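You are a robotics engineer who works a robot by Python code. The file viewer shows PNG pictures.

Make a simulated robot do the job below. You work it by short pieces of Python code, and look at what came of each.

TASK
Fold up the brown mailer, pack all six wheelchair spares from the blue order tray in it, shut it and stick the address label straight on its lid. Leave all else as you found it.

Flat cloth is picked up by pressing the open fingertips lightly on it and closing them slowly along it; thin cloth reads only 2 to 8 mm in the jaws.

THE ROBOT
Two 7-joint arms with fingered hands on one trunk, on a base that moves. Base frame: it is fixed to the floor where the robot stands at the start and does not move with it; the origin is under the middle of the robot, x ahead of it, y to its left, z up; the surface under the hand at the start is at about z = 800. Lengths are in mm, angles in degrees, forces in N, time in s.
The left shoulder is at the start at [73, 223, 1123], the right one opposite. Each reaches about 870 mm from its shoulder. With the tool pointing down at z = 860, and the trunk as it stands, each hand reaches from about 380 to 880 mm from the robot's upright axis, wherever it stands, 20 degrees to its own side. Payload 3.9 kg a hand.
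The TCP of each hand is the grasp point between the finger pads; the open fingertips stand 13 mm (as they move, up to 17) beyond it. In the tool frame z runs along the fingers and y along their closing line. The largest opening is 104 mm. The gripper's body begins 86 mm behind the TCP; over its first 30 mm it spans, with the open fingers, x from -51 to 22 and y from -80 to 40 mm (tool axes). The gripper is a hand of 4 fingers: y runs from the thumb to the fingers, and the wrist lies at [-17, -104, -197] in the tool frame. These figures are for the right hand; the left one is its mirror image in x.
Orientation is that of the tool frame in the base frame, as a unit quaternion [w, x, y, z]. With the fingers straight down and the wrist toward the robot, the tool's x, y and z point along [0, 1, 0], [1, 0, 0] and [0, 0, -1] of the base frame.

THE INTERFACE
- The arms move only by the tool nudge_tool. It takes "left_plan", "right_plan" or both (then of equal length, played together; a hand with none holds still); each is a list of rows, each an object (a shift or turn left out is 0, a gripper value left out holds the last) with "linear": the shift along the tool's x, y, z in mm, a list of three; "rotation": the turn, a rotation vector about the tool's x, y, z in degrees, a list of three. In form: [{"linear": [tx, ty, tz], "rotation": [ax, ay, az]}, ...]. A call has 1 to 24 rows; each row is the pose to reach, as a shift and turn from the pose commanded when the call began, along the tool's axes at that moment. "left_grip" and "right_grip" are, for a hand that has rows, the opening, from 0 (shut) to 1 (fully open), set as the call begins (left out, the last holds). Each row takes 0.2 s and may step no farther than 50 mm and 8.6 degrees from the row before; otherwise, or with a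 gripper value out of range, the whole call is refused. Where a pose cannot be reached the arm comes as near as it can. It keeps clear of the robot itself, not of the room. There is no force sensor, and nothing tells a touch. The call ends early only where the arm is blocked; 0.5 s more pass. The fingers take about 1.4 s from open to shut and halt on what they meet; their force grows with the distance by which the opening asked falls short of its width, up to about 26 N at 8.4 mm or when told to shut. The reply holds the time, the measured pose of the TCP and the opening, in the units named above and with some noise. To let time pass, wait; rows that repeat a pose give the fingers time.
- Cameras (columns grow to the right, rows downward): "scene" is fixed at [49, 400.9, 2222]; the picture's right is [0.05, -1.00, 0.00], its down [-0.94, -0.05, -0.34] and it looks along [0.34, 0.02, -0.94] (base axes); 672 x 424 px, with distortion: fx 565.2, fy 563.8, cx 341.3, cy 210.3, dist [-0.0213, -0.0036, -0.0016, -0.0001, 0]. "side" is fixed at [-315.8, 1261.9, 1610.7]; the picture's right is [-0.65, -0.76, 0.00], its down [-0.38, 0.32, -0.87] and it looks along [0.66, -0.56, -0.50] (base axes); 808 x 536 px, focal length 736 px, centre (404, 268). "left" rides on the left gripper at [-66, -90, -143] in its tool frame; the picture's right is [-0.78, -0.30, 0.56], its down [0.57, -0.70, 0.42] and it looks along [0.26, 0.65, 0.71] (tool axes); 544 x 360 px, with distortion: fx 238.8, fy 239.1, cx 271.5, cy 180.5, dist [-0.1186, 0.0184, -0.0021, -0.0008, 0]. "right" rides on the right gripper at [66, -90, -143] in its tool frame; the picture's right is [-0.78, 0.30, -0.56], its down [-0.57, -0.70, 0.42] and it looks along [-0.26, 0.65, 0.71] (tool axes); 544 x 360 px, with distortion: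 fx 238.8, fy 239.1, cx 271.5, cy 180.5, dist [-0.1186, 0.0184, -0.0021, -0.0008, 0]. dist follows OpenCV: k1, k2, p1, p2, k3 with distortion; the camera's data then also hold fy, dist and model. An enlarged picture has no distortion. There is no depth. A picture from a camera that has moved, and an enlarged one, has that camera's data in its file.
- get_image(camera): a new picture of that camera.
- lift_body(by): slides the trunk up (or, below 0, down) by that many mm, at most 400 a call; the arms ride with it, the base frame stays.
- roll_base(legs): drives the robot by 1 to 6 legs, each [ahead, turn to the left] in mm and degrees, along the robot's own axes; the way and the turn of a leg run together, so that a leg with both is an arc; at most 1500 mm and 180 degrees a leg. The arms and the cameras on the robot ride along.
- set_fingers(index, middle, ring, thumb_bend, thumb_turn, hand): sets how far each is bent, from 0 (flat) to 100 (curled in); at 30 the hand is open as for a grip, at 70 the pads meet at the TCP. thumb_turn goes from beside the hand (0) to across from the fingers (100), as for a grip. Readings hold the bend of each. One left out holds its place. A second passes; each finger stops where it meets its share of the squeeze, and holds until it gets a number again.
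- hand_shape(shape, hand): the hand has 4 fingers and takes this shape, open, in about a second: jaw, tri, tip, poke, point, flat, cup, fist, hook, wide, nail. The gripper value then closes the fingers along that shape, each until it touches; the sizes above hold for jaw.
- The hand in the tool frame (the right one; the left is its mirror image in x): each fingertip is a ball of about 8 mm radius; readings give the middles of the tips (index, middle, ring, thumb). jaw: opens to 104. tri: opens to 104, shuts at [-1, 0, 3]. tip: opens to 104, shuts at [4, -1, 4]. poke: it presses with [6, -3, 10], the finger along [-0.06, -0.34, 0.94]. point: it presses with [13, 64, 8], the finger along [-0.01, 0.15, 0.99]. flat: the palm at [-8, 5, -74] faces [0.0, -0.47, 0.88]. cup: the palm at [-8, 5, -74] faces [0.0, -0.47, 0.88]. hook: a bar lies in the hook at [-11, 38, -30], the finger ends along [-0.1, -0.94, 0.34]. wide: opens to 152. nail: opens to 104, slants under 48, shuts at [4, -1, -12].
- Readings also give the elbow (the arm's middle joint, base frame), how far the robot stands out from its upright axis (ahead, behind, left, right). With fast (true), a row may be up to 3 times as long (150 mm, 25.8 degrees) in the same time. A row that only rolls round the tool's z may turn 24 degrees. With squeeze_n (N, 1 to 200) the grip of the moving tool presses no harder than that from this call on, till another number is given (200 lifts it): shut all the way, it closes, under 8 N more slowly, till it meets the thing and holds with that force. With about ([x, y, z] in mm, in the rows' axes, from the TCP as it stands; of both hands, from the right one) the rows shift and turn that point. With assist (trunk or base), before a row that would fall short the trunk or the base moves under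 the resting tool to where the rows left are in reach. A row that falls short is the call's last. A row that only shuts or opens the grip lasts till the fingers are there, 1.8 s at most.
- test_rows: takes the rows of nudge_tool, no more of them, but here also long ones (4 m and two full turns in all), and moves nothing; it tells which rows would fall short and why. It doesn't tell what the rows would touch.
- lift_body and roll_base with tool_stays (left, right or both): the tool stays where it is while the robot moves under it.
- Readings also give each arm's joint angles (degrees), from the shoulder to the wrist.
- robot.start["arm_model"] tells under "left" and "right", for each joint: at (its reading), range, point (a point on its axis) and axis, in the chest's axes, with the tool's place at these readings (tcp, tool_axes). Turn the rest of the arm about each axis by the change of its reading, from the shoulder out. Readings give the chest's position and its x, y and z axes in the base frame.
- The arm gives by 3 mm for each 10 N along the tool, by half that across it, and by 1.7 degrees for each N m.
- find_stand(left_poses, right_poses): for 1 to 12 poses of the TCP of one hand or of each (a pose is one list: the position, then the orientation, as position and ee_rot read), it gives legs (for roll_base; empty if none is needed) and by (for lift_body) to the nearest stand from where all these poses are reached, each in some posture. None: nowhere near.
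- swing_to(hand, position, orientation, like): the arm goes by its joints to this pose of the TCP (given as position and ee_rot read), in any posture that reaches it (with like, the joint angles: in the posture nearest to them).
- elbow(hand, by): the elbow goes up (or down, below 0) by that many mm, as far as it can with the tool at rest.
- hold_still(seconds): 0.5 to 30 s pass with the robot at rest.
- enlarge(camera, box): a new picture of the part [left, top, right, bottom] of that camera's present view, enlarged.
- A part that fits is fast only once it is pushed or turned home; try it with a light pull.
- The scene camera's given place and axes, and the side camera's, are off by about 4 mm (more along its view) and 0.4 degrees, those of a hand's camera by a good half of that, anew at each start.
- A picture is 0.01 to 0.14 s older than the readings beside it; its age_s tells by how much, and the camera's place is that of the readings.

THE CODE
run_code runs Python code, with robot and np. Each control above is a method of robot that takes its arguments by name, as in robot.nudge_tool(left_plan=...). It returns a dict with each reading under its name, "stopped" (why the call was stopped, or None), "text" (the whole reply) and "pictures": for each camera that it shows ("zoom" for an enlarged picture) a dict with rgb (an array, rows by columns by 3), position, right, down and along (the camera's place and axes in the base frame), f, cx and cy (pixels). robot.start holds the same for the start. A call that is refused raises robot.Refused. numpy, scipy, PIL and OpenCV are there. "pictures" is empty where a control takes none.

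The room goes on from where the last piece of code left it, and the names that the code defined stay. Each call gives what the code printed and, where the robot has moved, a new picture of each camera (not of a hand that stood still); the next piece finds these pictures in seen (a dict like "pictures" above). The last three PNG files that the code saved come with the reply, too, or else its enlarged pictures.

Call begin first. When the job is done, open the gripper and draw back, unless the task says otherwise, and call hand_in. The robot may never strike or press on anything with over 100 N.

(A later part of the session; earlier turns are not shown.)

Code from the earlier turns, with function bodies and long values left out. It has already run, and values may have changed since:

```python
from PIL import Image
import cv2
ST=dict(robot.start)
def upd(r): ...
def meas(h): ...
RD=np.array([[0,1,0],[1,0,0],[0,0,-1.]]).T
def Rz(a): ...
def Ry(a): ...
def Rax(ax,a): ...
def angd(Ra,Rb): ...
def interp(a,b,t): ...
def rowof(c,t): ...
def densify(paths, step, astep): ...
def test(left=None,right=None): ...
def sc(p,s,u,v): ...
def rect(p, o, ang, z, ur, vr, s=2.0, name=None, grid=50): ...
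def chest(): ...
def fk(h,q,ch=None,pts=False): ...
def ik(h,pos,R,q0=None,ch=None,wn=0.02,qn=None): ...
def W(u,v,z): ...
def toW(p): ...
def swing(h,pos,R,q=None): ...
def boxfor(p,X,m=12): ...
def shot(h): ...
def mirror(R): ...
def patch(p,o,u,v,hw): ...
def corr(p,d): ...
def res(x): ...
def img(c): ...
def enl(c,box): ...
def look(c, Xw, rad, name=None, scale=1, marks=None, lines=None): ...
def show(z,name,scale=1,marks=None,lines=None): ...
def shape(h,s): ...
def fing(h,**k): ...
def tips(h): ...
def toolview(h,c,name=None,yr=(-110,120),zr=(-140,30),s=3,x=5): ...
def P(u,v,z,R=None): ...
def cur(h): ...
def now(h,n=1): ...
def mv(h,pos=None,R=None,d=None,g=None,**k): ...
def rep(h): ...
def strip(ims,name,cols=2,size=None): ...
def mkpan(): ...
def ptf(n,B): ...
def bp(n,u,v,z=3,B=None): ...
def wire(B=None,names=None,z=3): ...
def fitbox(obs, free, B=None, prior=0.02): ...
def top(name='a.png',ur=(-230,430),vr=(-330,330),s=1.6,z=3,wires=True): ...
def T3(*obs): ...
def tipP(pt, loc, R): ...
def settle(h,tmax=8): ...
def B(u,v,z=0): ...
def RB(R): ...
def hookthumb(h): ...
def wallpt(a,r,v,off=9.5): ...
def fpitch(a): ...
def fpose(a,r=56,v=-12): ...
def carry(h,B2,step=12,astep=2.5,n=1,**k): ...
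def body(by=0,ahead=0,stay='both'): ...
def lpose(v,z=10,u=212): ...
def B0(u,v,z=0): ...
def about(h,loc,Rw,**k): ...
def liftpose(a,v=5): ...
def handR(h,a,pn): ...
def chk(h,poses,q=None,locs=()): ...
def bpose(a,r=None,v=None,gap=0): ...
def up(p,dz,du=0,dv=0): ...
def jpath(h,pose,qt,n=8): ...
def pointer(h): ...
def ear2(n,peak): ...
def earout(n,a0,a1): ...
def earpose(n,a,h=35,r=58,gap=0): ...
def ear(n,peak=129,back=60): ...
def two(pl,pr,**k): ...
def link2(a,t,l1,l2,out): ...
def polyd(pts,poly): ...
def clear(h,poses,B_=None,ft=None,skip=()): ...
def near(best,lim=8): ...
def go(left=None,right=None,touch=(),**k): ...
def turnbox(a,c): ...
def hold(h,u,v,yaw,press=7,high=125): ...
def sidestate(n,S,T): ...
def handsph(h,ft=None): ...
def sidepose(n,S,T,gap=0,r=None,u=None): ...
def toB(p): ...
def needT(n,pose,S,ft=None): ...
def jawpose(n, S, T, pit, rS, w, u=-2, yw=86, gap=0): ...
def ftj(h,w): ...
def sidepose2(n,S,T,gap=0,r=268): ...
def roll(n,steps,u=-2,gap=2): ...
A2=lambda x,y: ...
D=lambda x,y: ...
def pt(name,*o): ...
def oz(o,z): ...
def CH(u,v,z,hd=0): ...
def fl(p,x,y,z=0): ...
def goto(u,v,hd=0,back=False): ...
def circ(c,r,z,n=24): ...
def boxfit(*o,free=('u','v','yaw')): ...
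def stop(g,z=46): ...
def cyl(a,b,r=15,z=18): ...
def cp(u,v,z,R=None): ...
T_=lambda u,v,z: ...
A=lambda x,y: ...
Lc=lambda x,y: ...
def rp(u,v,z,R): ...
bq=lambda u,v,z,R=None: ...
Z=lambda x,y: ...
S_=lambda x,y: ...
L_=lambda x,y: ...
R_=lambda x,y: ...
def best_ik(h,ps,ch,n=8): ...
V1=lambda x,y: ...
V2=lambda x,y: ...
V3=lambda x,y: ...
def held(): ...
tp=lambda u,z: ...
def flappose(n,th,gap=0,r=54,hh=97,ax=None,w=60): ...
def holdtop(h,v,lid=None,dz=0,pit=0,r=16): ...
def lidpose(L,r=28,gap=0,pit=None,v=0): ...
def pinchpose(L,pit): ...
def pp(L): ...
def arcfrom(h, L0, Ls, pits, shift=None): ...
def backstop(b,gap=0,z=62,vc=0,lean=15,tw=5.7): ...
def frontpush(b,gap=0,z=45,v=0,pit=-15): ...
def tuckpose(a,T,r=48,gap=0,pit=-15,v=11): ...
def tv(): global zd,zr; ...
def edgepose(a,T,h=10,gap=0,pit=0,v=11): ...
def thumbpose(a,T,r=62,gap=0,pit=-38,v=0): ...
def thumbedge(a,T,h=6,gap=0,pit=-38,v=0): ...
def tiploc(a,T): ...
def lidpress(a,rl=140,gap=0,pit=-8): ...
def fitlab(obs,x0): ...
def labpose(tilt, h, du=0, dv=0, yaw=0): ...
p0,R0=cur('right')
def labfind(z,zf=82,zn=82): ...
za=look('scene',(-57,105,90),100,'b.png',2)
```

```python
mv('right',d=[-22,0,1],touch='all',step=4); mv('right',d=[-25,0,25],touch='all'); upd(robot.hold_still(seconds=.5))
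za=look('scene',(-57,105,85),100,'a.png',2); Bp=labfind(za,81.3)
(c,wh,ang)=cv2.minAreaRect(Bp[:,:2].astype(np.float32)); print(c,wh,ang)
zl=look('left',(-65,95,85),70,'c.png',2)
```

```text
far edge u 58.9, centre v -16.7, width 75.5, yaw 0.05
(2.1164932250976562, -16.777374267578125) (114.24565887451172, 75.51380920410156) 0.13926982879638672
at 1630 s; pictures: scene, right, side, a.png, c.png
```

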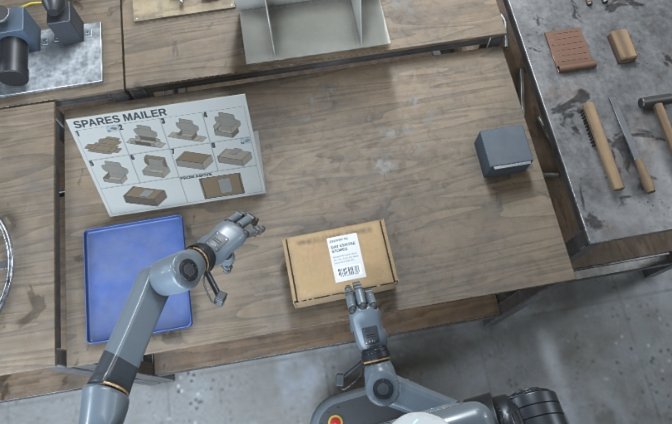

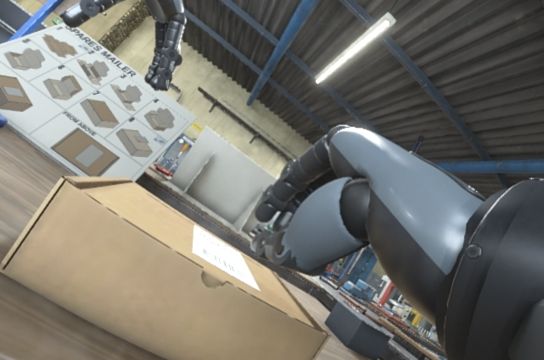

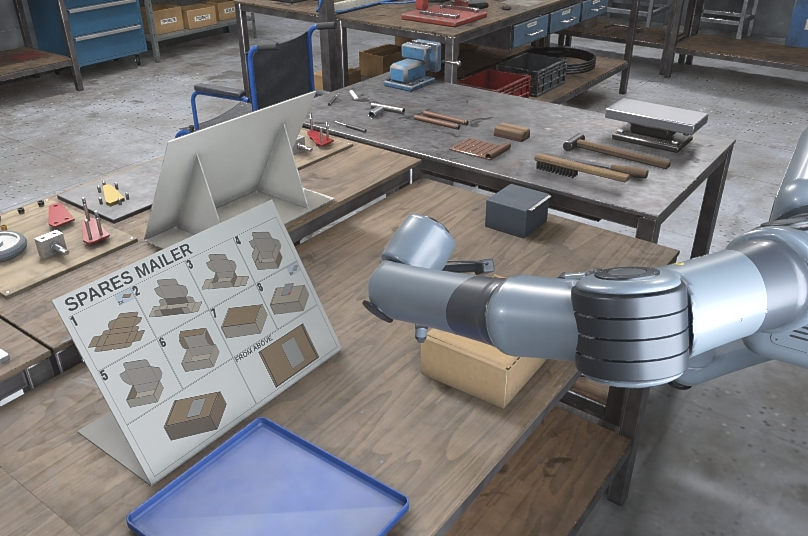

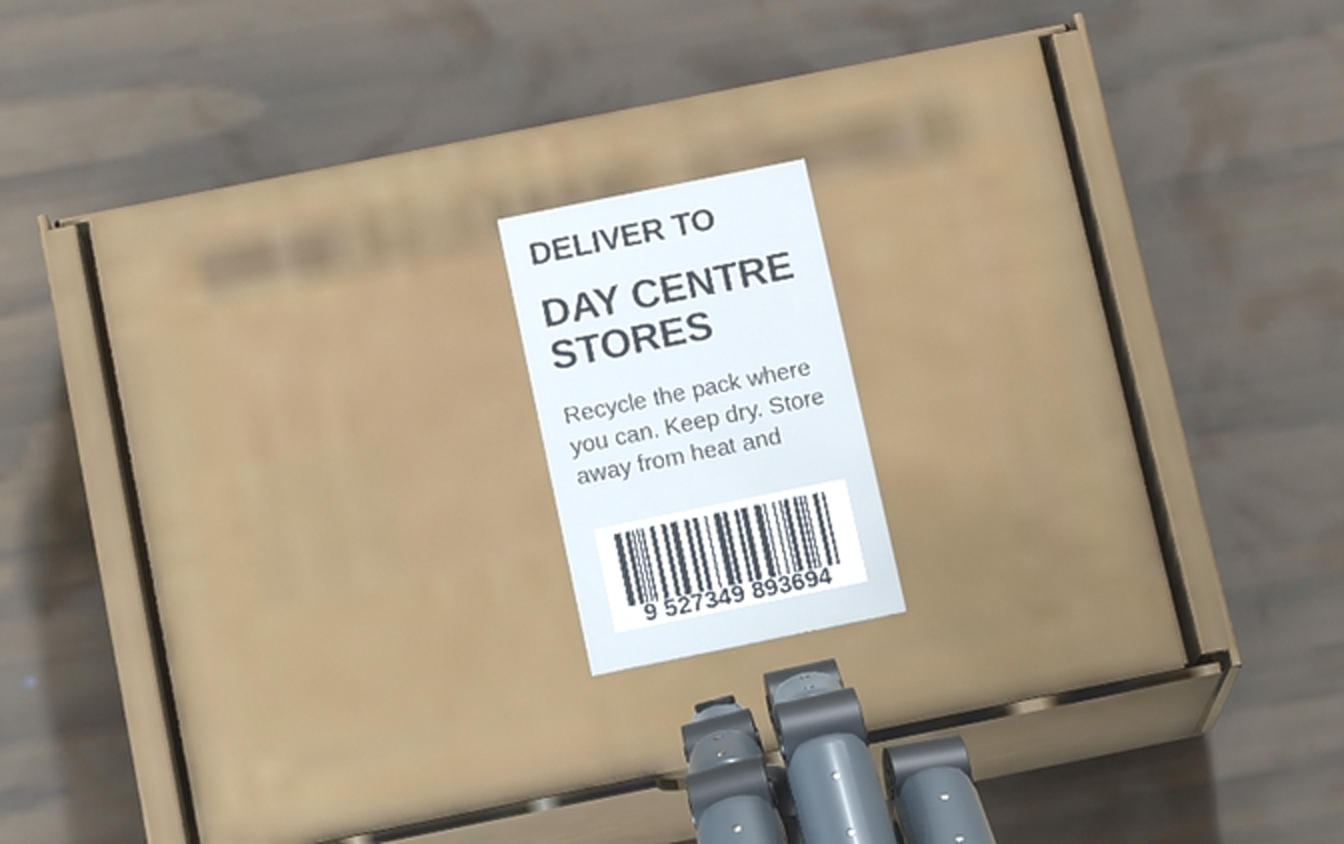

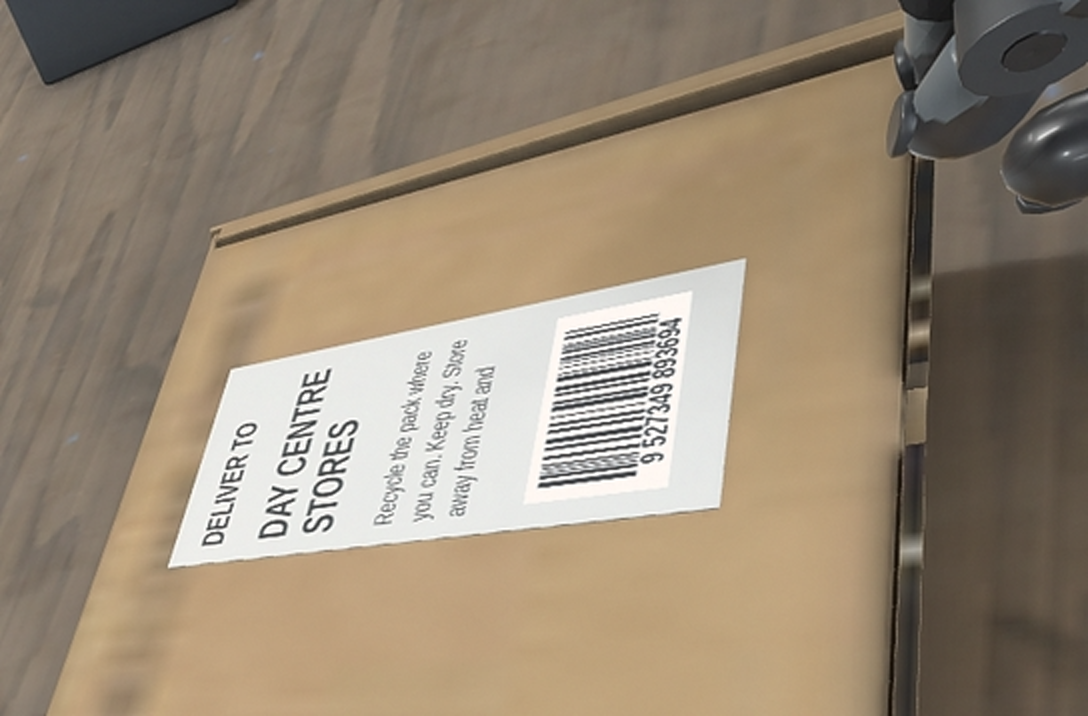

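```python
mv('right',d=[0,0,30]); body(by=130)
shape('right','jaw'); mv('right',g=0,squeeze_n=15); settle('right',4)
def lidz(u): return 82.4-(78-u)*0.021
def presspose(u,v,depth): return tipP(B(u,v,lidz(u)+8-depth),[-6,0,3.8],RB(Ry(-3)@RD))
path=[P(-90,100,160,Ry(-30)@RD),presspose(42,-17,-40)]
chk('right',path)
go(right=path,quiet=True); go(right=[presspose(42,-17,-4)],quiet=True,step=10)
def zerr(n=4):
    e=[]
    for i in range(n): upd(robot.hold_still(seconds=.5)); e.append(toW(meas('right')[0])-cur('right')[0])
    return np.mean(e,0).round(1)
print('free',zerr(),tips('right')[:,2])
for d in (1,3,5):
    go(right=[presspose(42,-17,d)],touch='all',quiet=True,step=3); print(d,zerr(2),tips('right')[:,2],ST['right_bend'])
zl=look('left',(-57,95,85),90,'c.png',2)
go(right=[presspose(42,-17,-15)],touch='all',quiet=True,step=5)
zr=look('right',bp('T',330,90,0),50,'b.png',2)
```

```text
None
chest [-570.6   68.1  526.5] [array([-0.5,  1.2, -0.3]), array([-0.3,  1.8,  1.5])]
[ -6.  11. -52. 105. -60. -60.  72.] e0/0 wr [-279.   83.  278.] el [-495. -180.  238.] cam [-239.  166.  239.] []
[ 13.   0. -38.  93. -21. -75.  48.] e0/0 wr [-129.   86.  324.] el [-396. -121.  249.] cam [-113.  169.  272.] []
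free [-2.9 -2.3 -1.1] [93.4 91.9 95.6 94.3]
1 [-2.3 -2.6  0.9] [90.4 89.  92.7 90.9] [70.0, 71.0, 71.0, 70.0, 100.0]
3 [-2.4 -2.8  2.9] [90.4 88.9 92.6 91.9] [70.0, 71.0, 71.0, 70.0, 100.0]
5 [-2.3 -2.7  4.5] [90.  88.5 92.2 91.5] [70.0, 71.0, 71.0, 70.0, 100.0]
at 1655 s; pictures: scene, right, side, c.png, b.png
```

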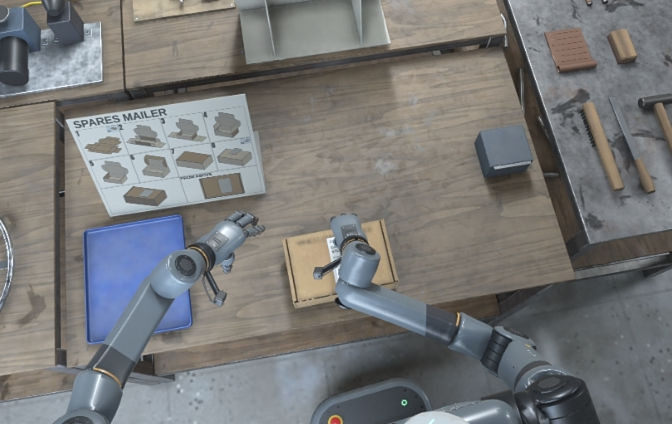

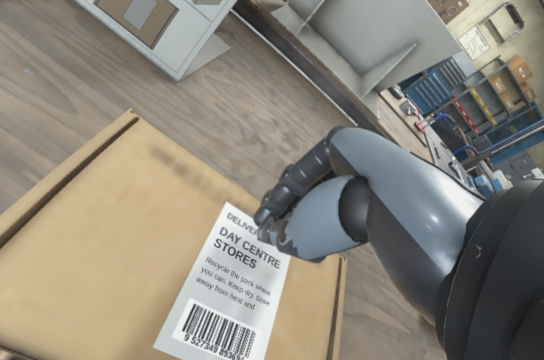

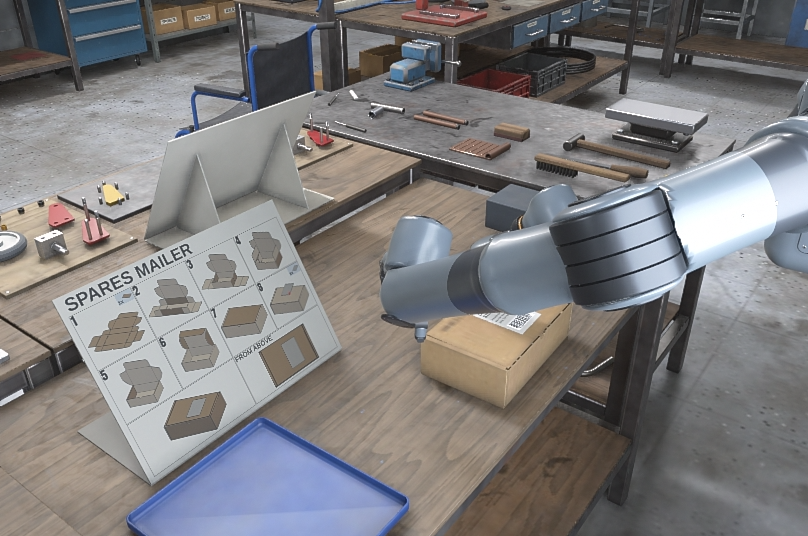

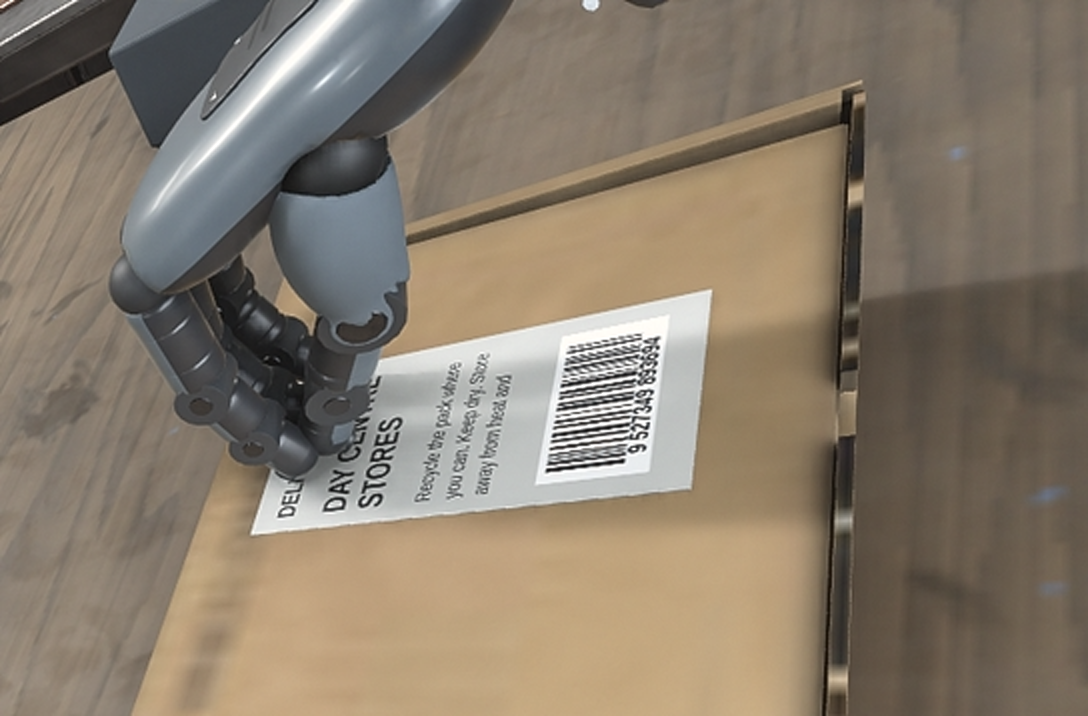

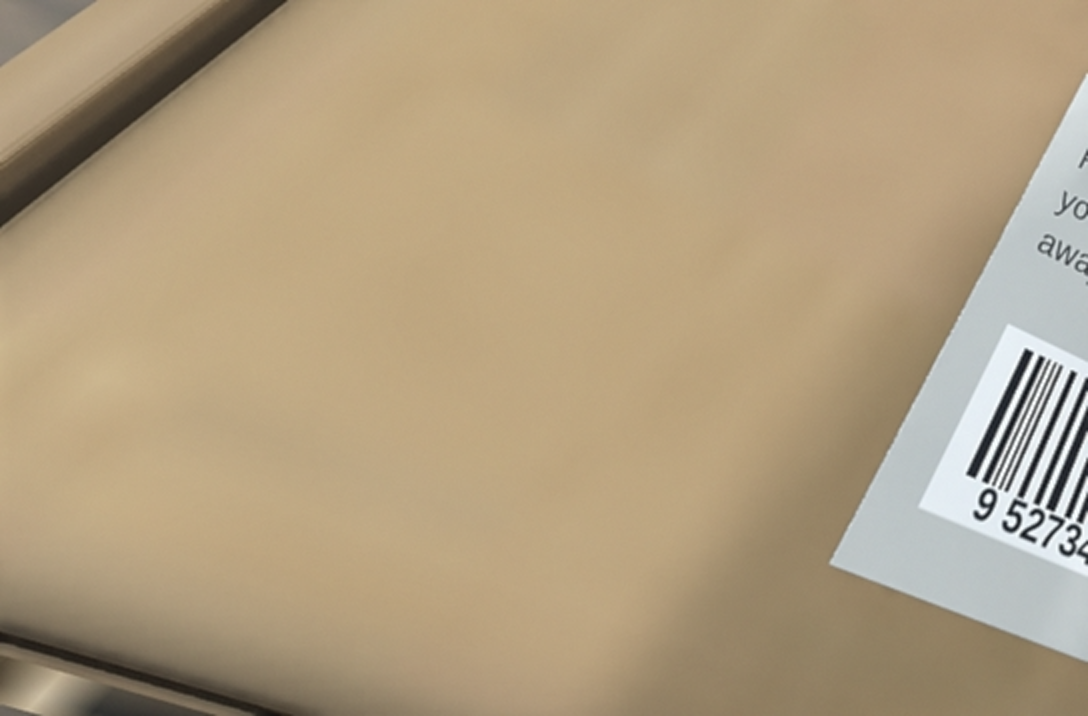

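```python
def press(u,v,d):
    go(right=[presspose(u,v,-10)],touch='all',quiet=True,step=15)
    go(right=[presspose(u,v,d)],touch='all',quiet=True,step=4); e=zerr(2); print((u,v,d),e,'tip z',tips('right')[1,2].round(1),'nominal',round(lidz(u)+8,1))
    go(right=[presspose(u,v,-10)],touch='all',quiet=True,step=7)
press(44,0,3); press(44,-32,3); press(18,-15,4); press(3,-15,4.5); press(-18,-15,4.5); press(-36,-15,5)
zl=look('left',(-75,95,85),90,'c.png',2)
```

```text
(44, 0, 3) [-2.4 -2.2  2.2] tip z 88.2 nominal 89.7
(44, -32, 3) [-2.6 -1.9  2.2] tip z 88.3 nominal 89.7
(18, -15, 4) [-2.5 -1.9  3.9] tip z 88.5 nominal 89.1
(3, -15, 4.5) [-0.3 -0.7  3.5] tip z 87.3 nominal 88.8
(-18, -15, 4.5) [-0.7 -1.7  3.4] tip z 86.8 nominal 88.4
(-36, -15, 5) [ 0.2 -1.5  3.5] tip z 86.0 nominal 88.0
at 1678 s; pictures: scene, right, side, c.png
```

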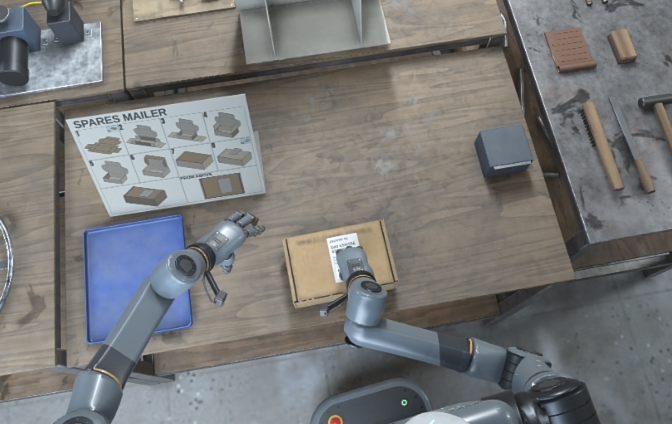

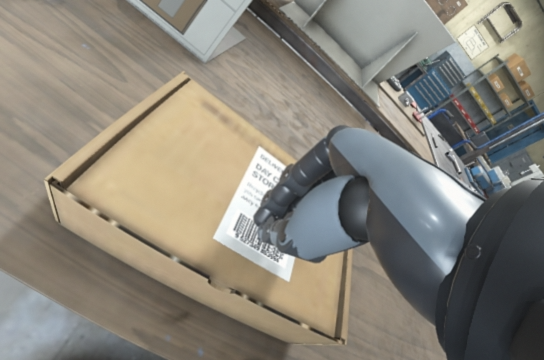

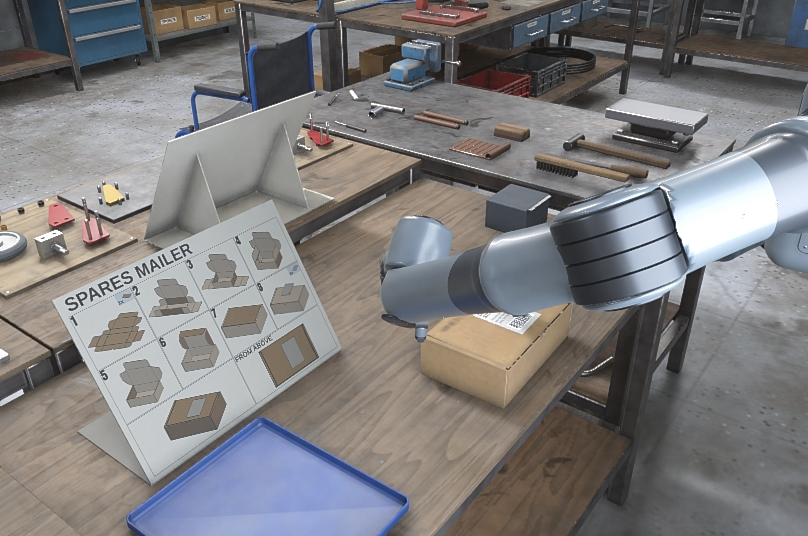

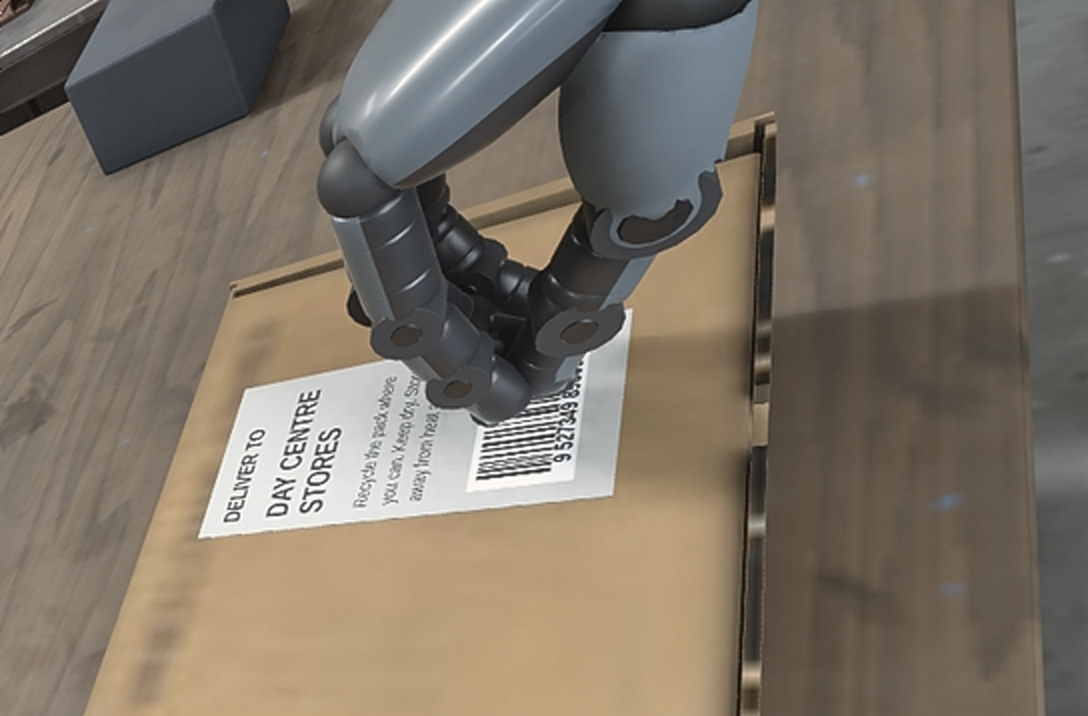

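```python
press(-38,1,5); press(-38,-33,5); press(3,1,4.5); press(3,-33,4.5)
go(right=[presspose(3,-12,-10),presspose(3,-12,2.3)],touch='all',quiet=True,step=5); print(zerr(1))
go(right=[presspose(3,-20,2.3)],touch='all',quiet=True,step=3); print(zerr(1))
go(right=[presspose(3,-20,-12)],touch='all',quiet=True,step=5)
mv('right',d=[0,0,50],touch='all'); mv('right',g=1,squeeze_n=200); settle('right',3)
go(right=[P(-70,-130,200,Ry(-20)@RD)],quiet=True)
za=look('scene',(-57,115,80),115,'a.png',2); Bp=labfind(za,80)
print(cv2.minAreaRect(Bp[:,:2].astype(np.float32)))
```

```text
(-38, 1, 5) [-1.7 -2.3  4. ] tip z 86.4 nominal 88.0
(-38, -33, 5) [-1.8 -3.9  2.8] tip z 85.2 nominal 88.0
(3, 1, 4.5) [-2.6 -2.1  3.6] tip z 87.4 nominal 88.8
(3, -33, 4.5) [-1.8 -2.2  4. ] tip z 87.7 nominal 88.8
[-1.2 -0.4  2.1]
[-3.8 -1.3  1.1]
far edge u 59.2, centre v -16.6, width 75.7, yaw 0.10
((2.3621826171875, -16.723278045654297), (114.43109130859375, 75.68636322021484), 0.10839992761611938)
at 1706 s; pictures: scene, right, side, a.png
```

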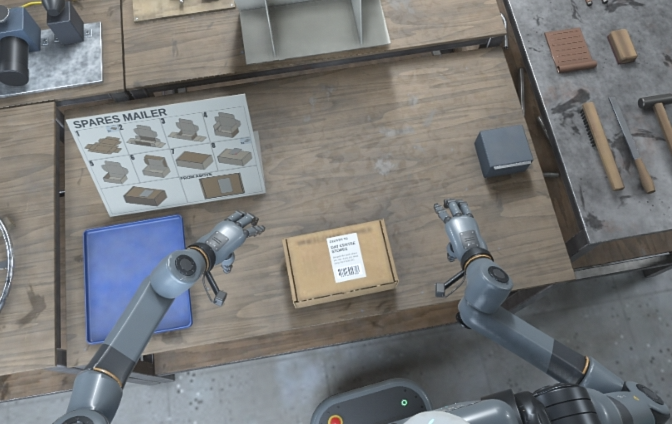

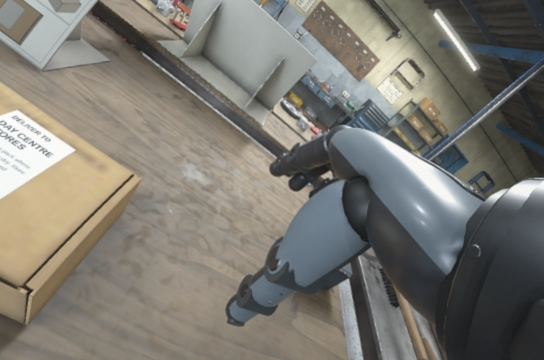

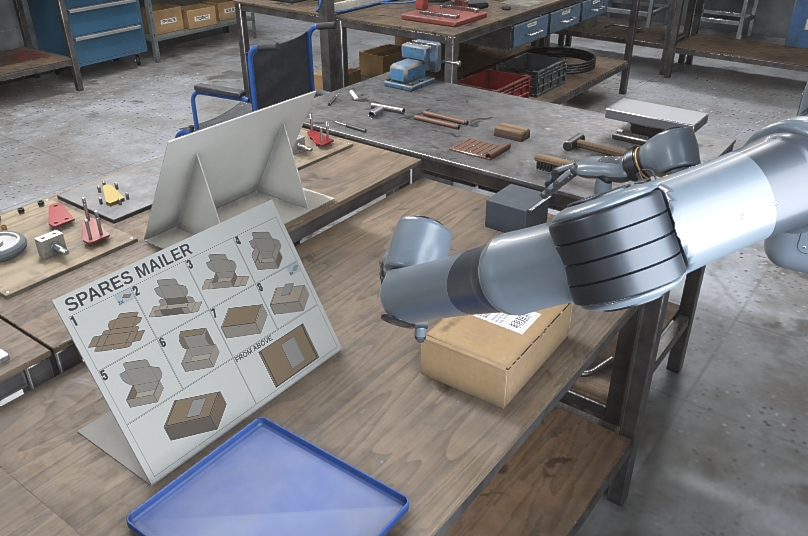

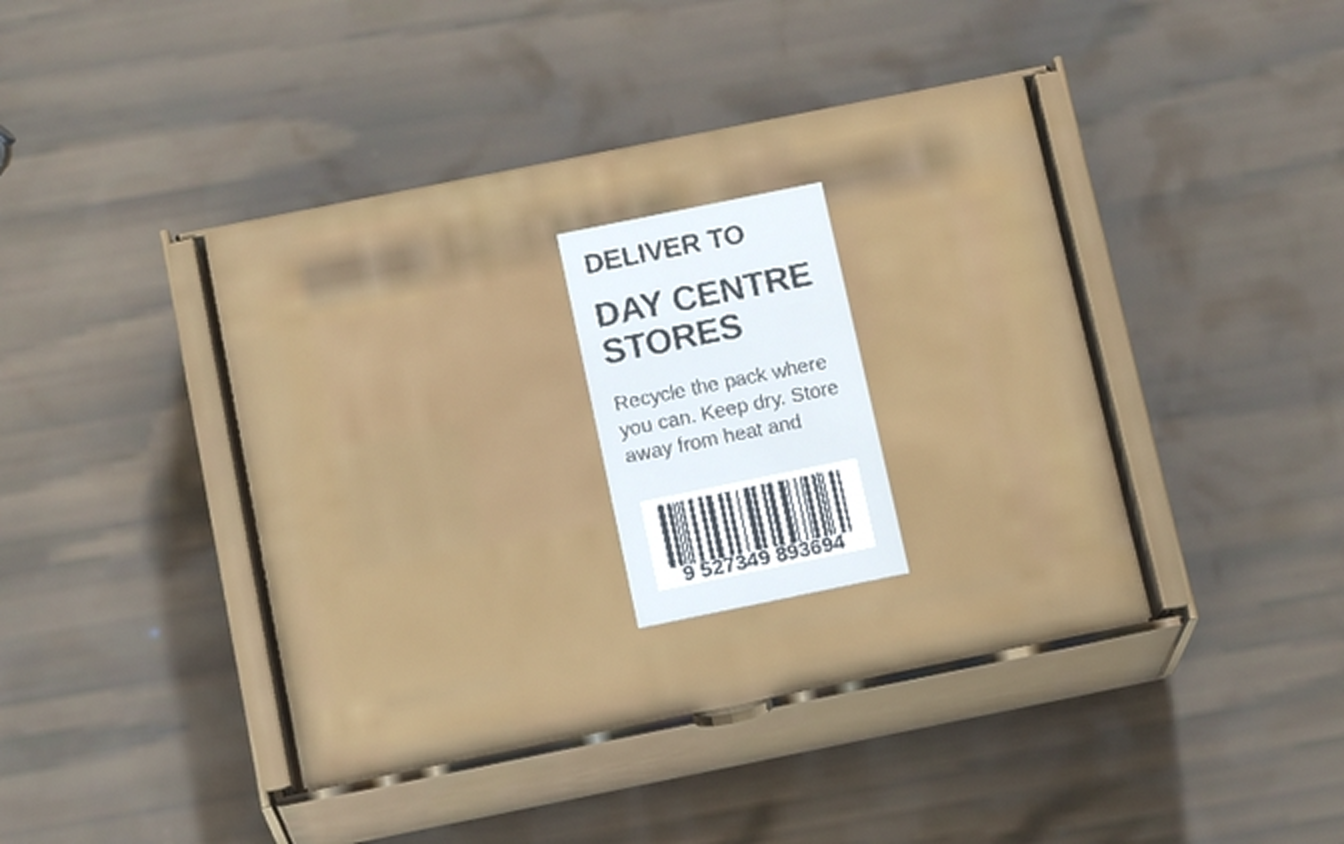

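```python
body(by=140,stay=None)
upd(robot.hold_still(seconds=15))
s0=robot.start['pictures']['scene']['rgb']; s1=robot.get_image(camera='scene')['pictures']['scene']['rgb']
d0=robot.start['pictures']['side']['rgb']; d1=robot.get_image(camera='side')['pictures']['side']['rgb']
Image.fromarray(np.vstack([cv2.resize(s,None,fx=1.6,fy=1.6,interpolation=cv2.INTER_CUBIC) for s in (s0,s1)])).save('a.png')
Image.fromarray(np.vstack([d0,d1])).save('b.png')
zd=look('side',(-57,115,50),120,'c.png',1.5)
rep('left'); rep('right')
```

```text
None
chest [-570.1   68.9  666.5] [array([  0.9,   0.3, 140.1]), array([ -1.4,  -1.1, 143. ])]
left W [-21.3 329.6 341.1] err [0.2 0.1 0.1] rot [0. 0. 0.] w 102.9 b [31.0, 30.0, 30.0, 30.0, 98.0] q [ 55.  80. -85.  95. -39.  20. 113.]
right W [ -71.3 -131.1  343.1] err [ 0.1 -0.   0.1] rot [0. 0. 0.] w 103.4 b [30.0, 30.0, 30.0, 29.0, 98.0] q [-15.  49. -27. 132. -16. -56.  63.]
at 1723 s; pictures: scene, right, left, side, a.png, b.png, c.png
```

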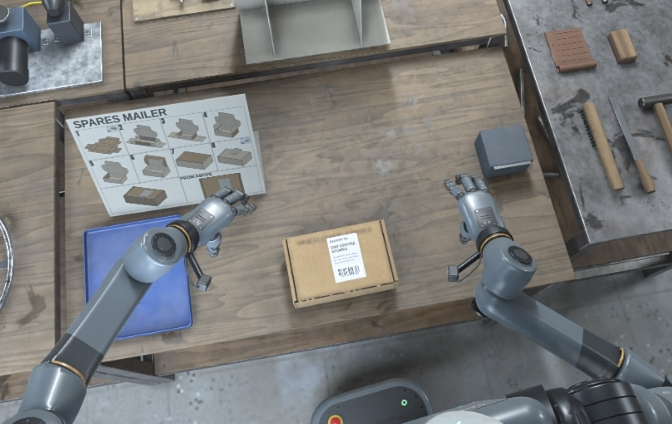

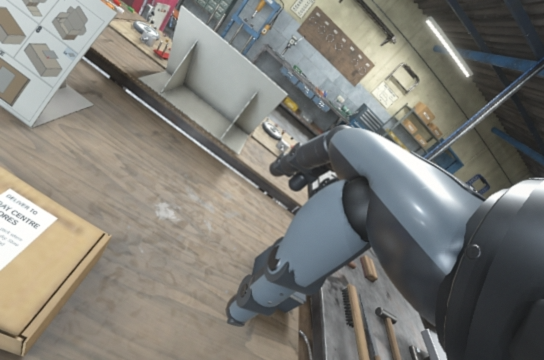

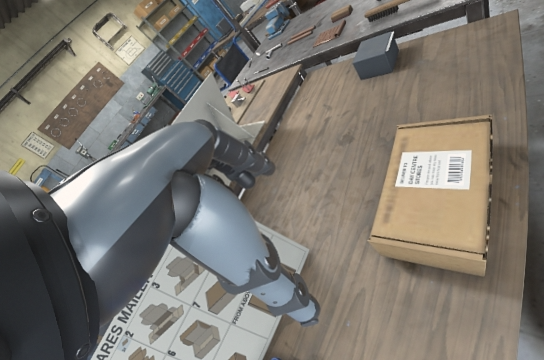

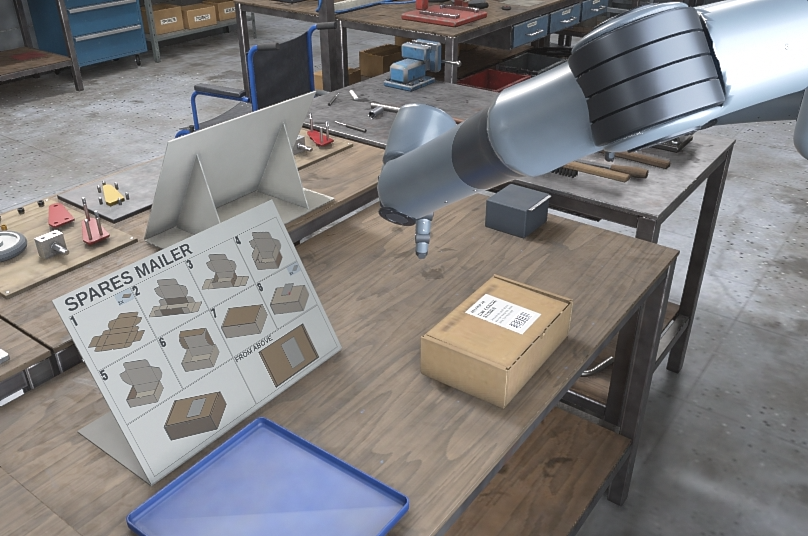

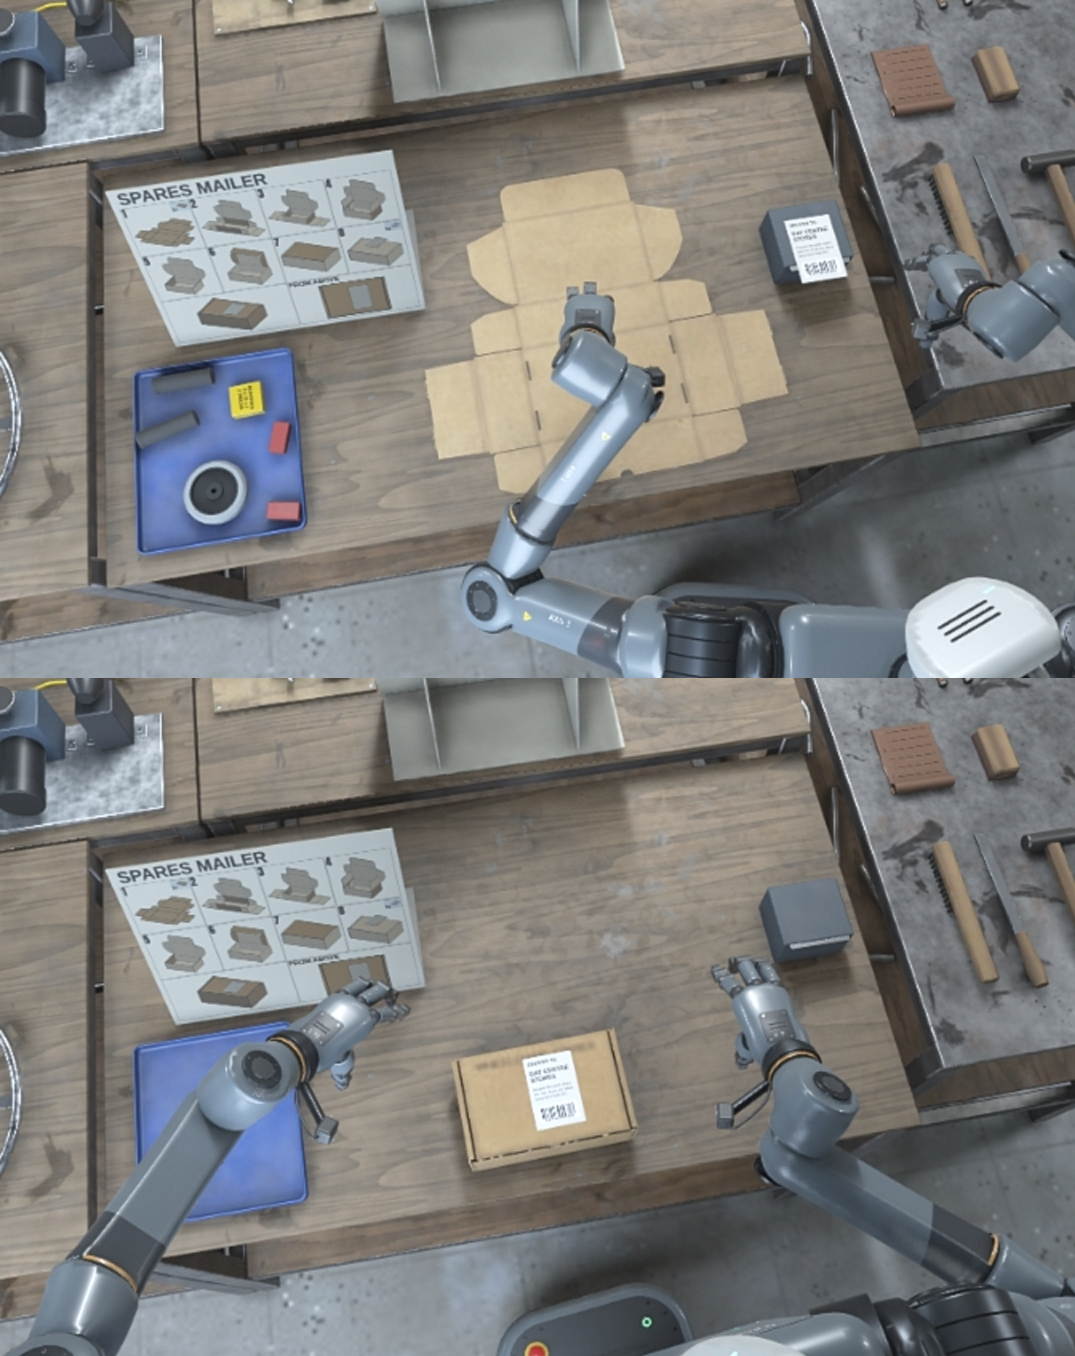

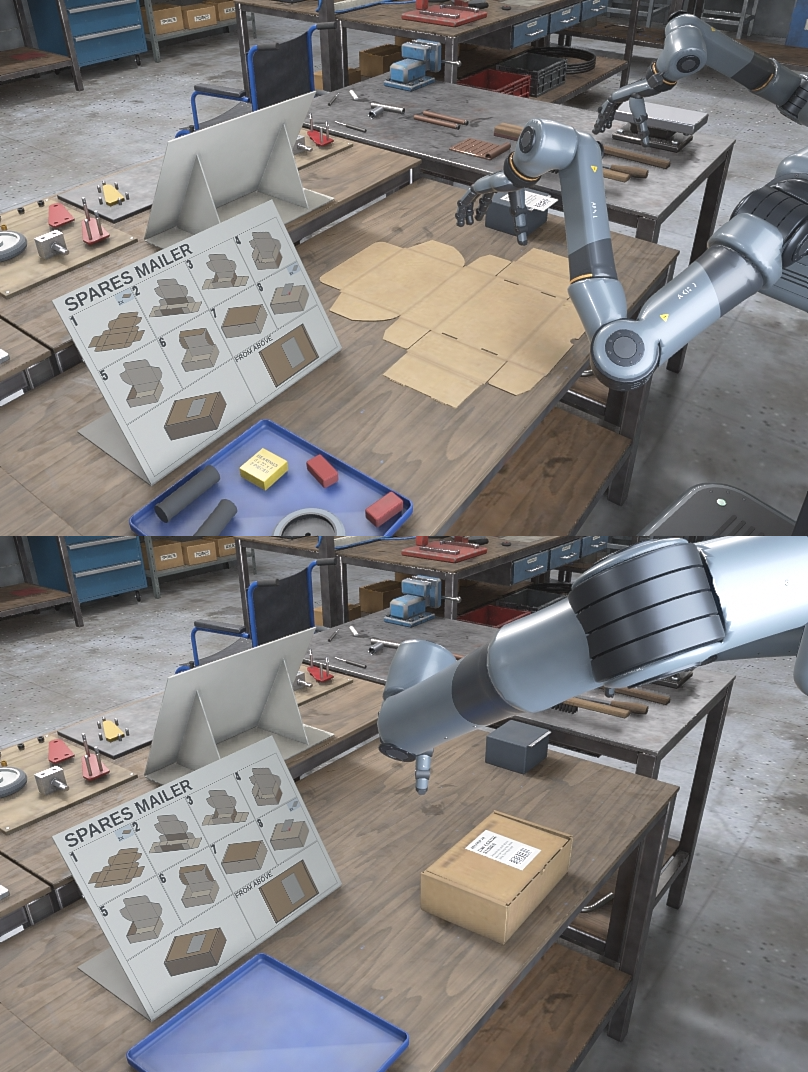

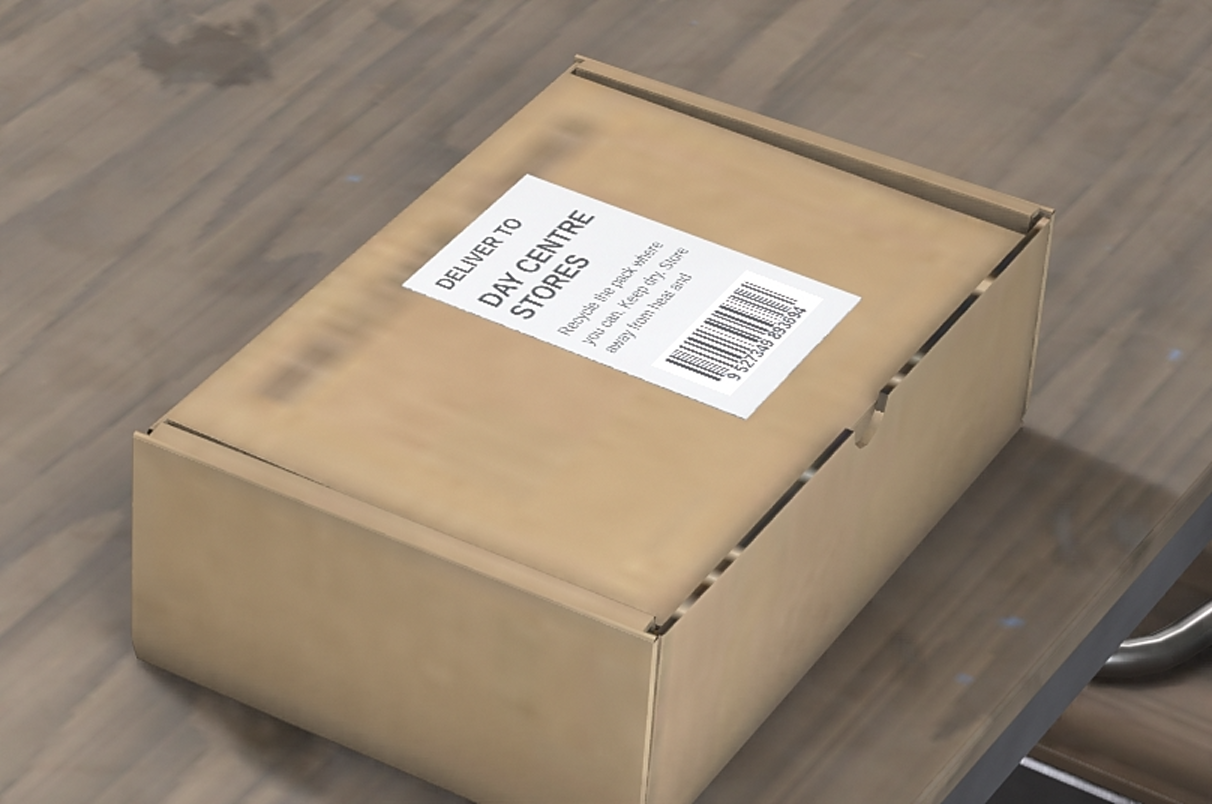

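Request:
hand_in()

```text
Handed in.
```

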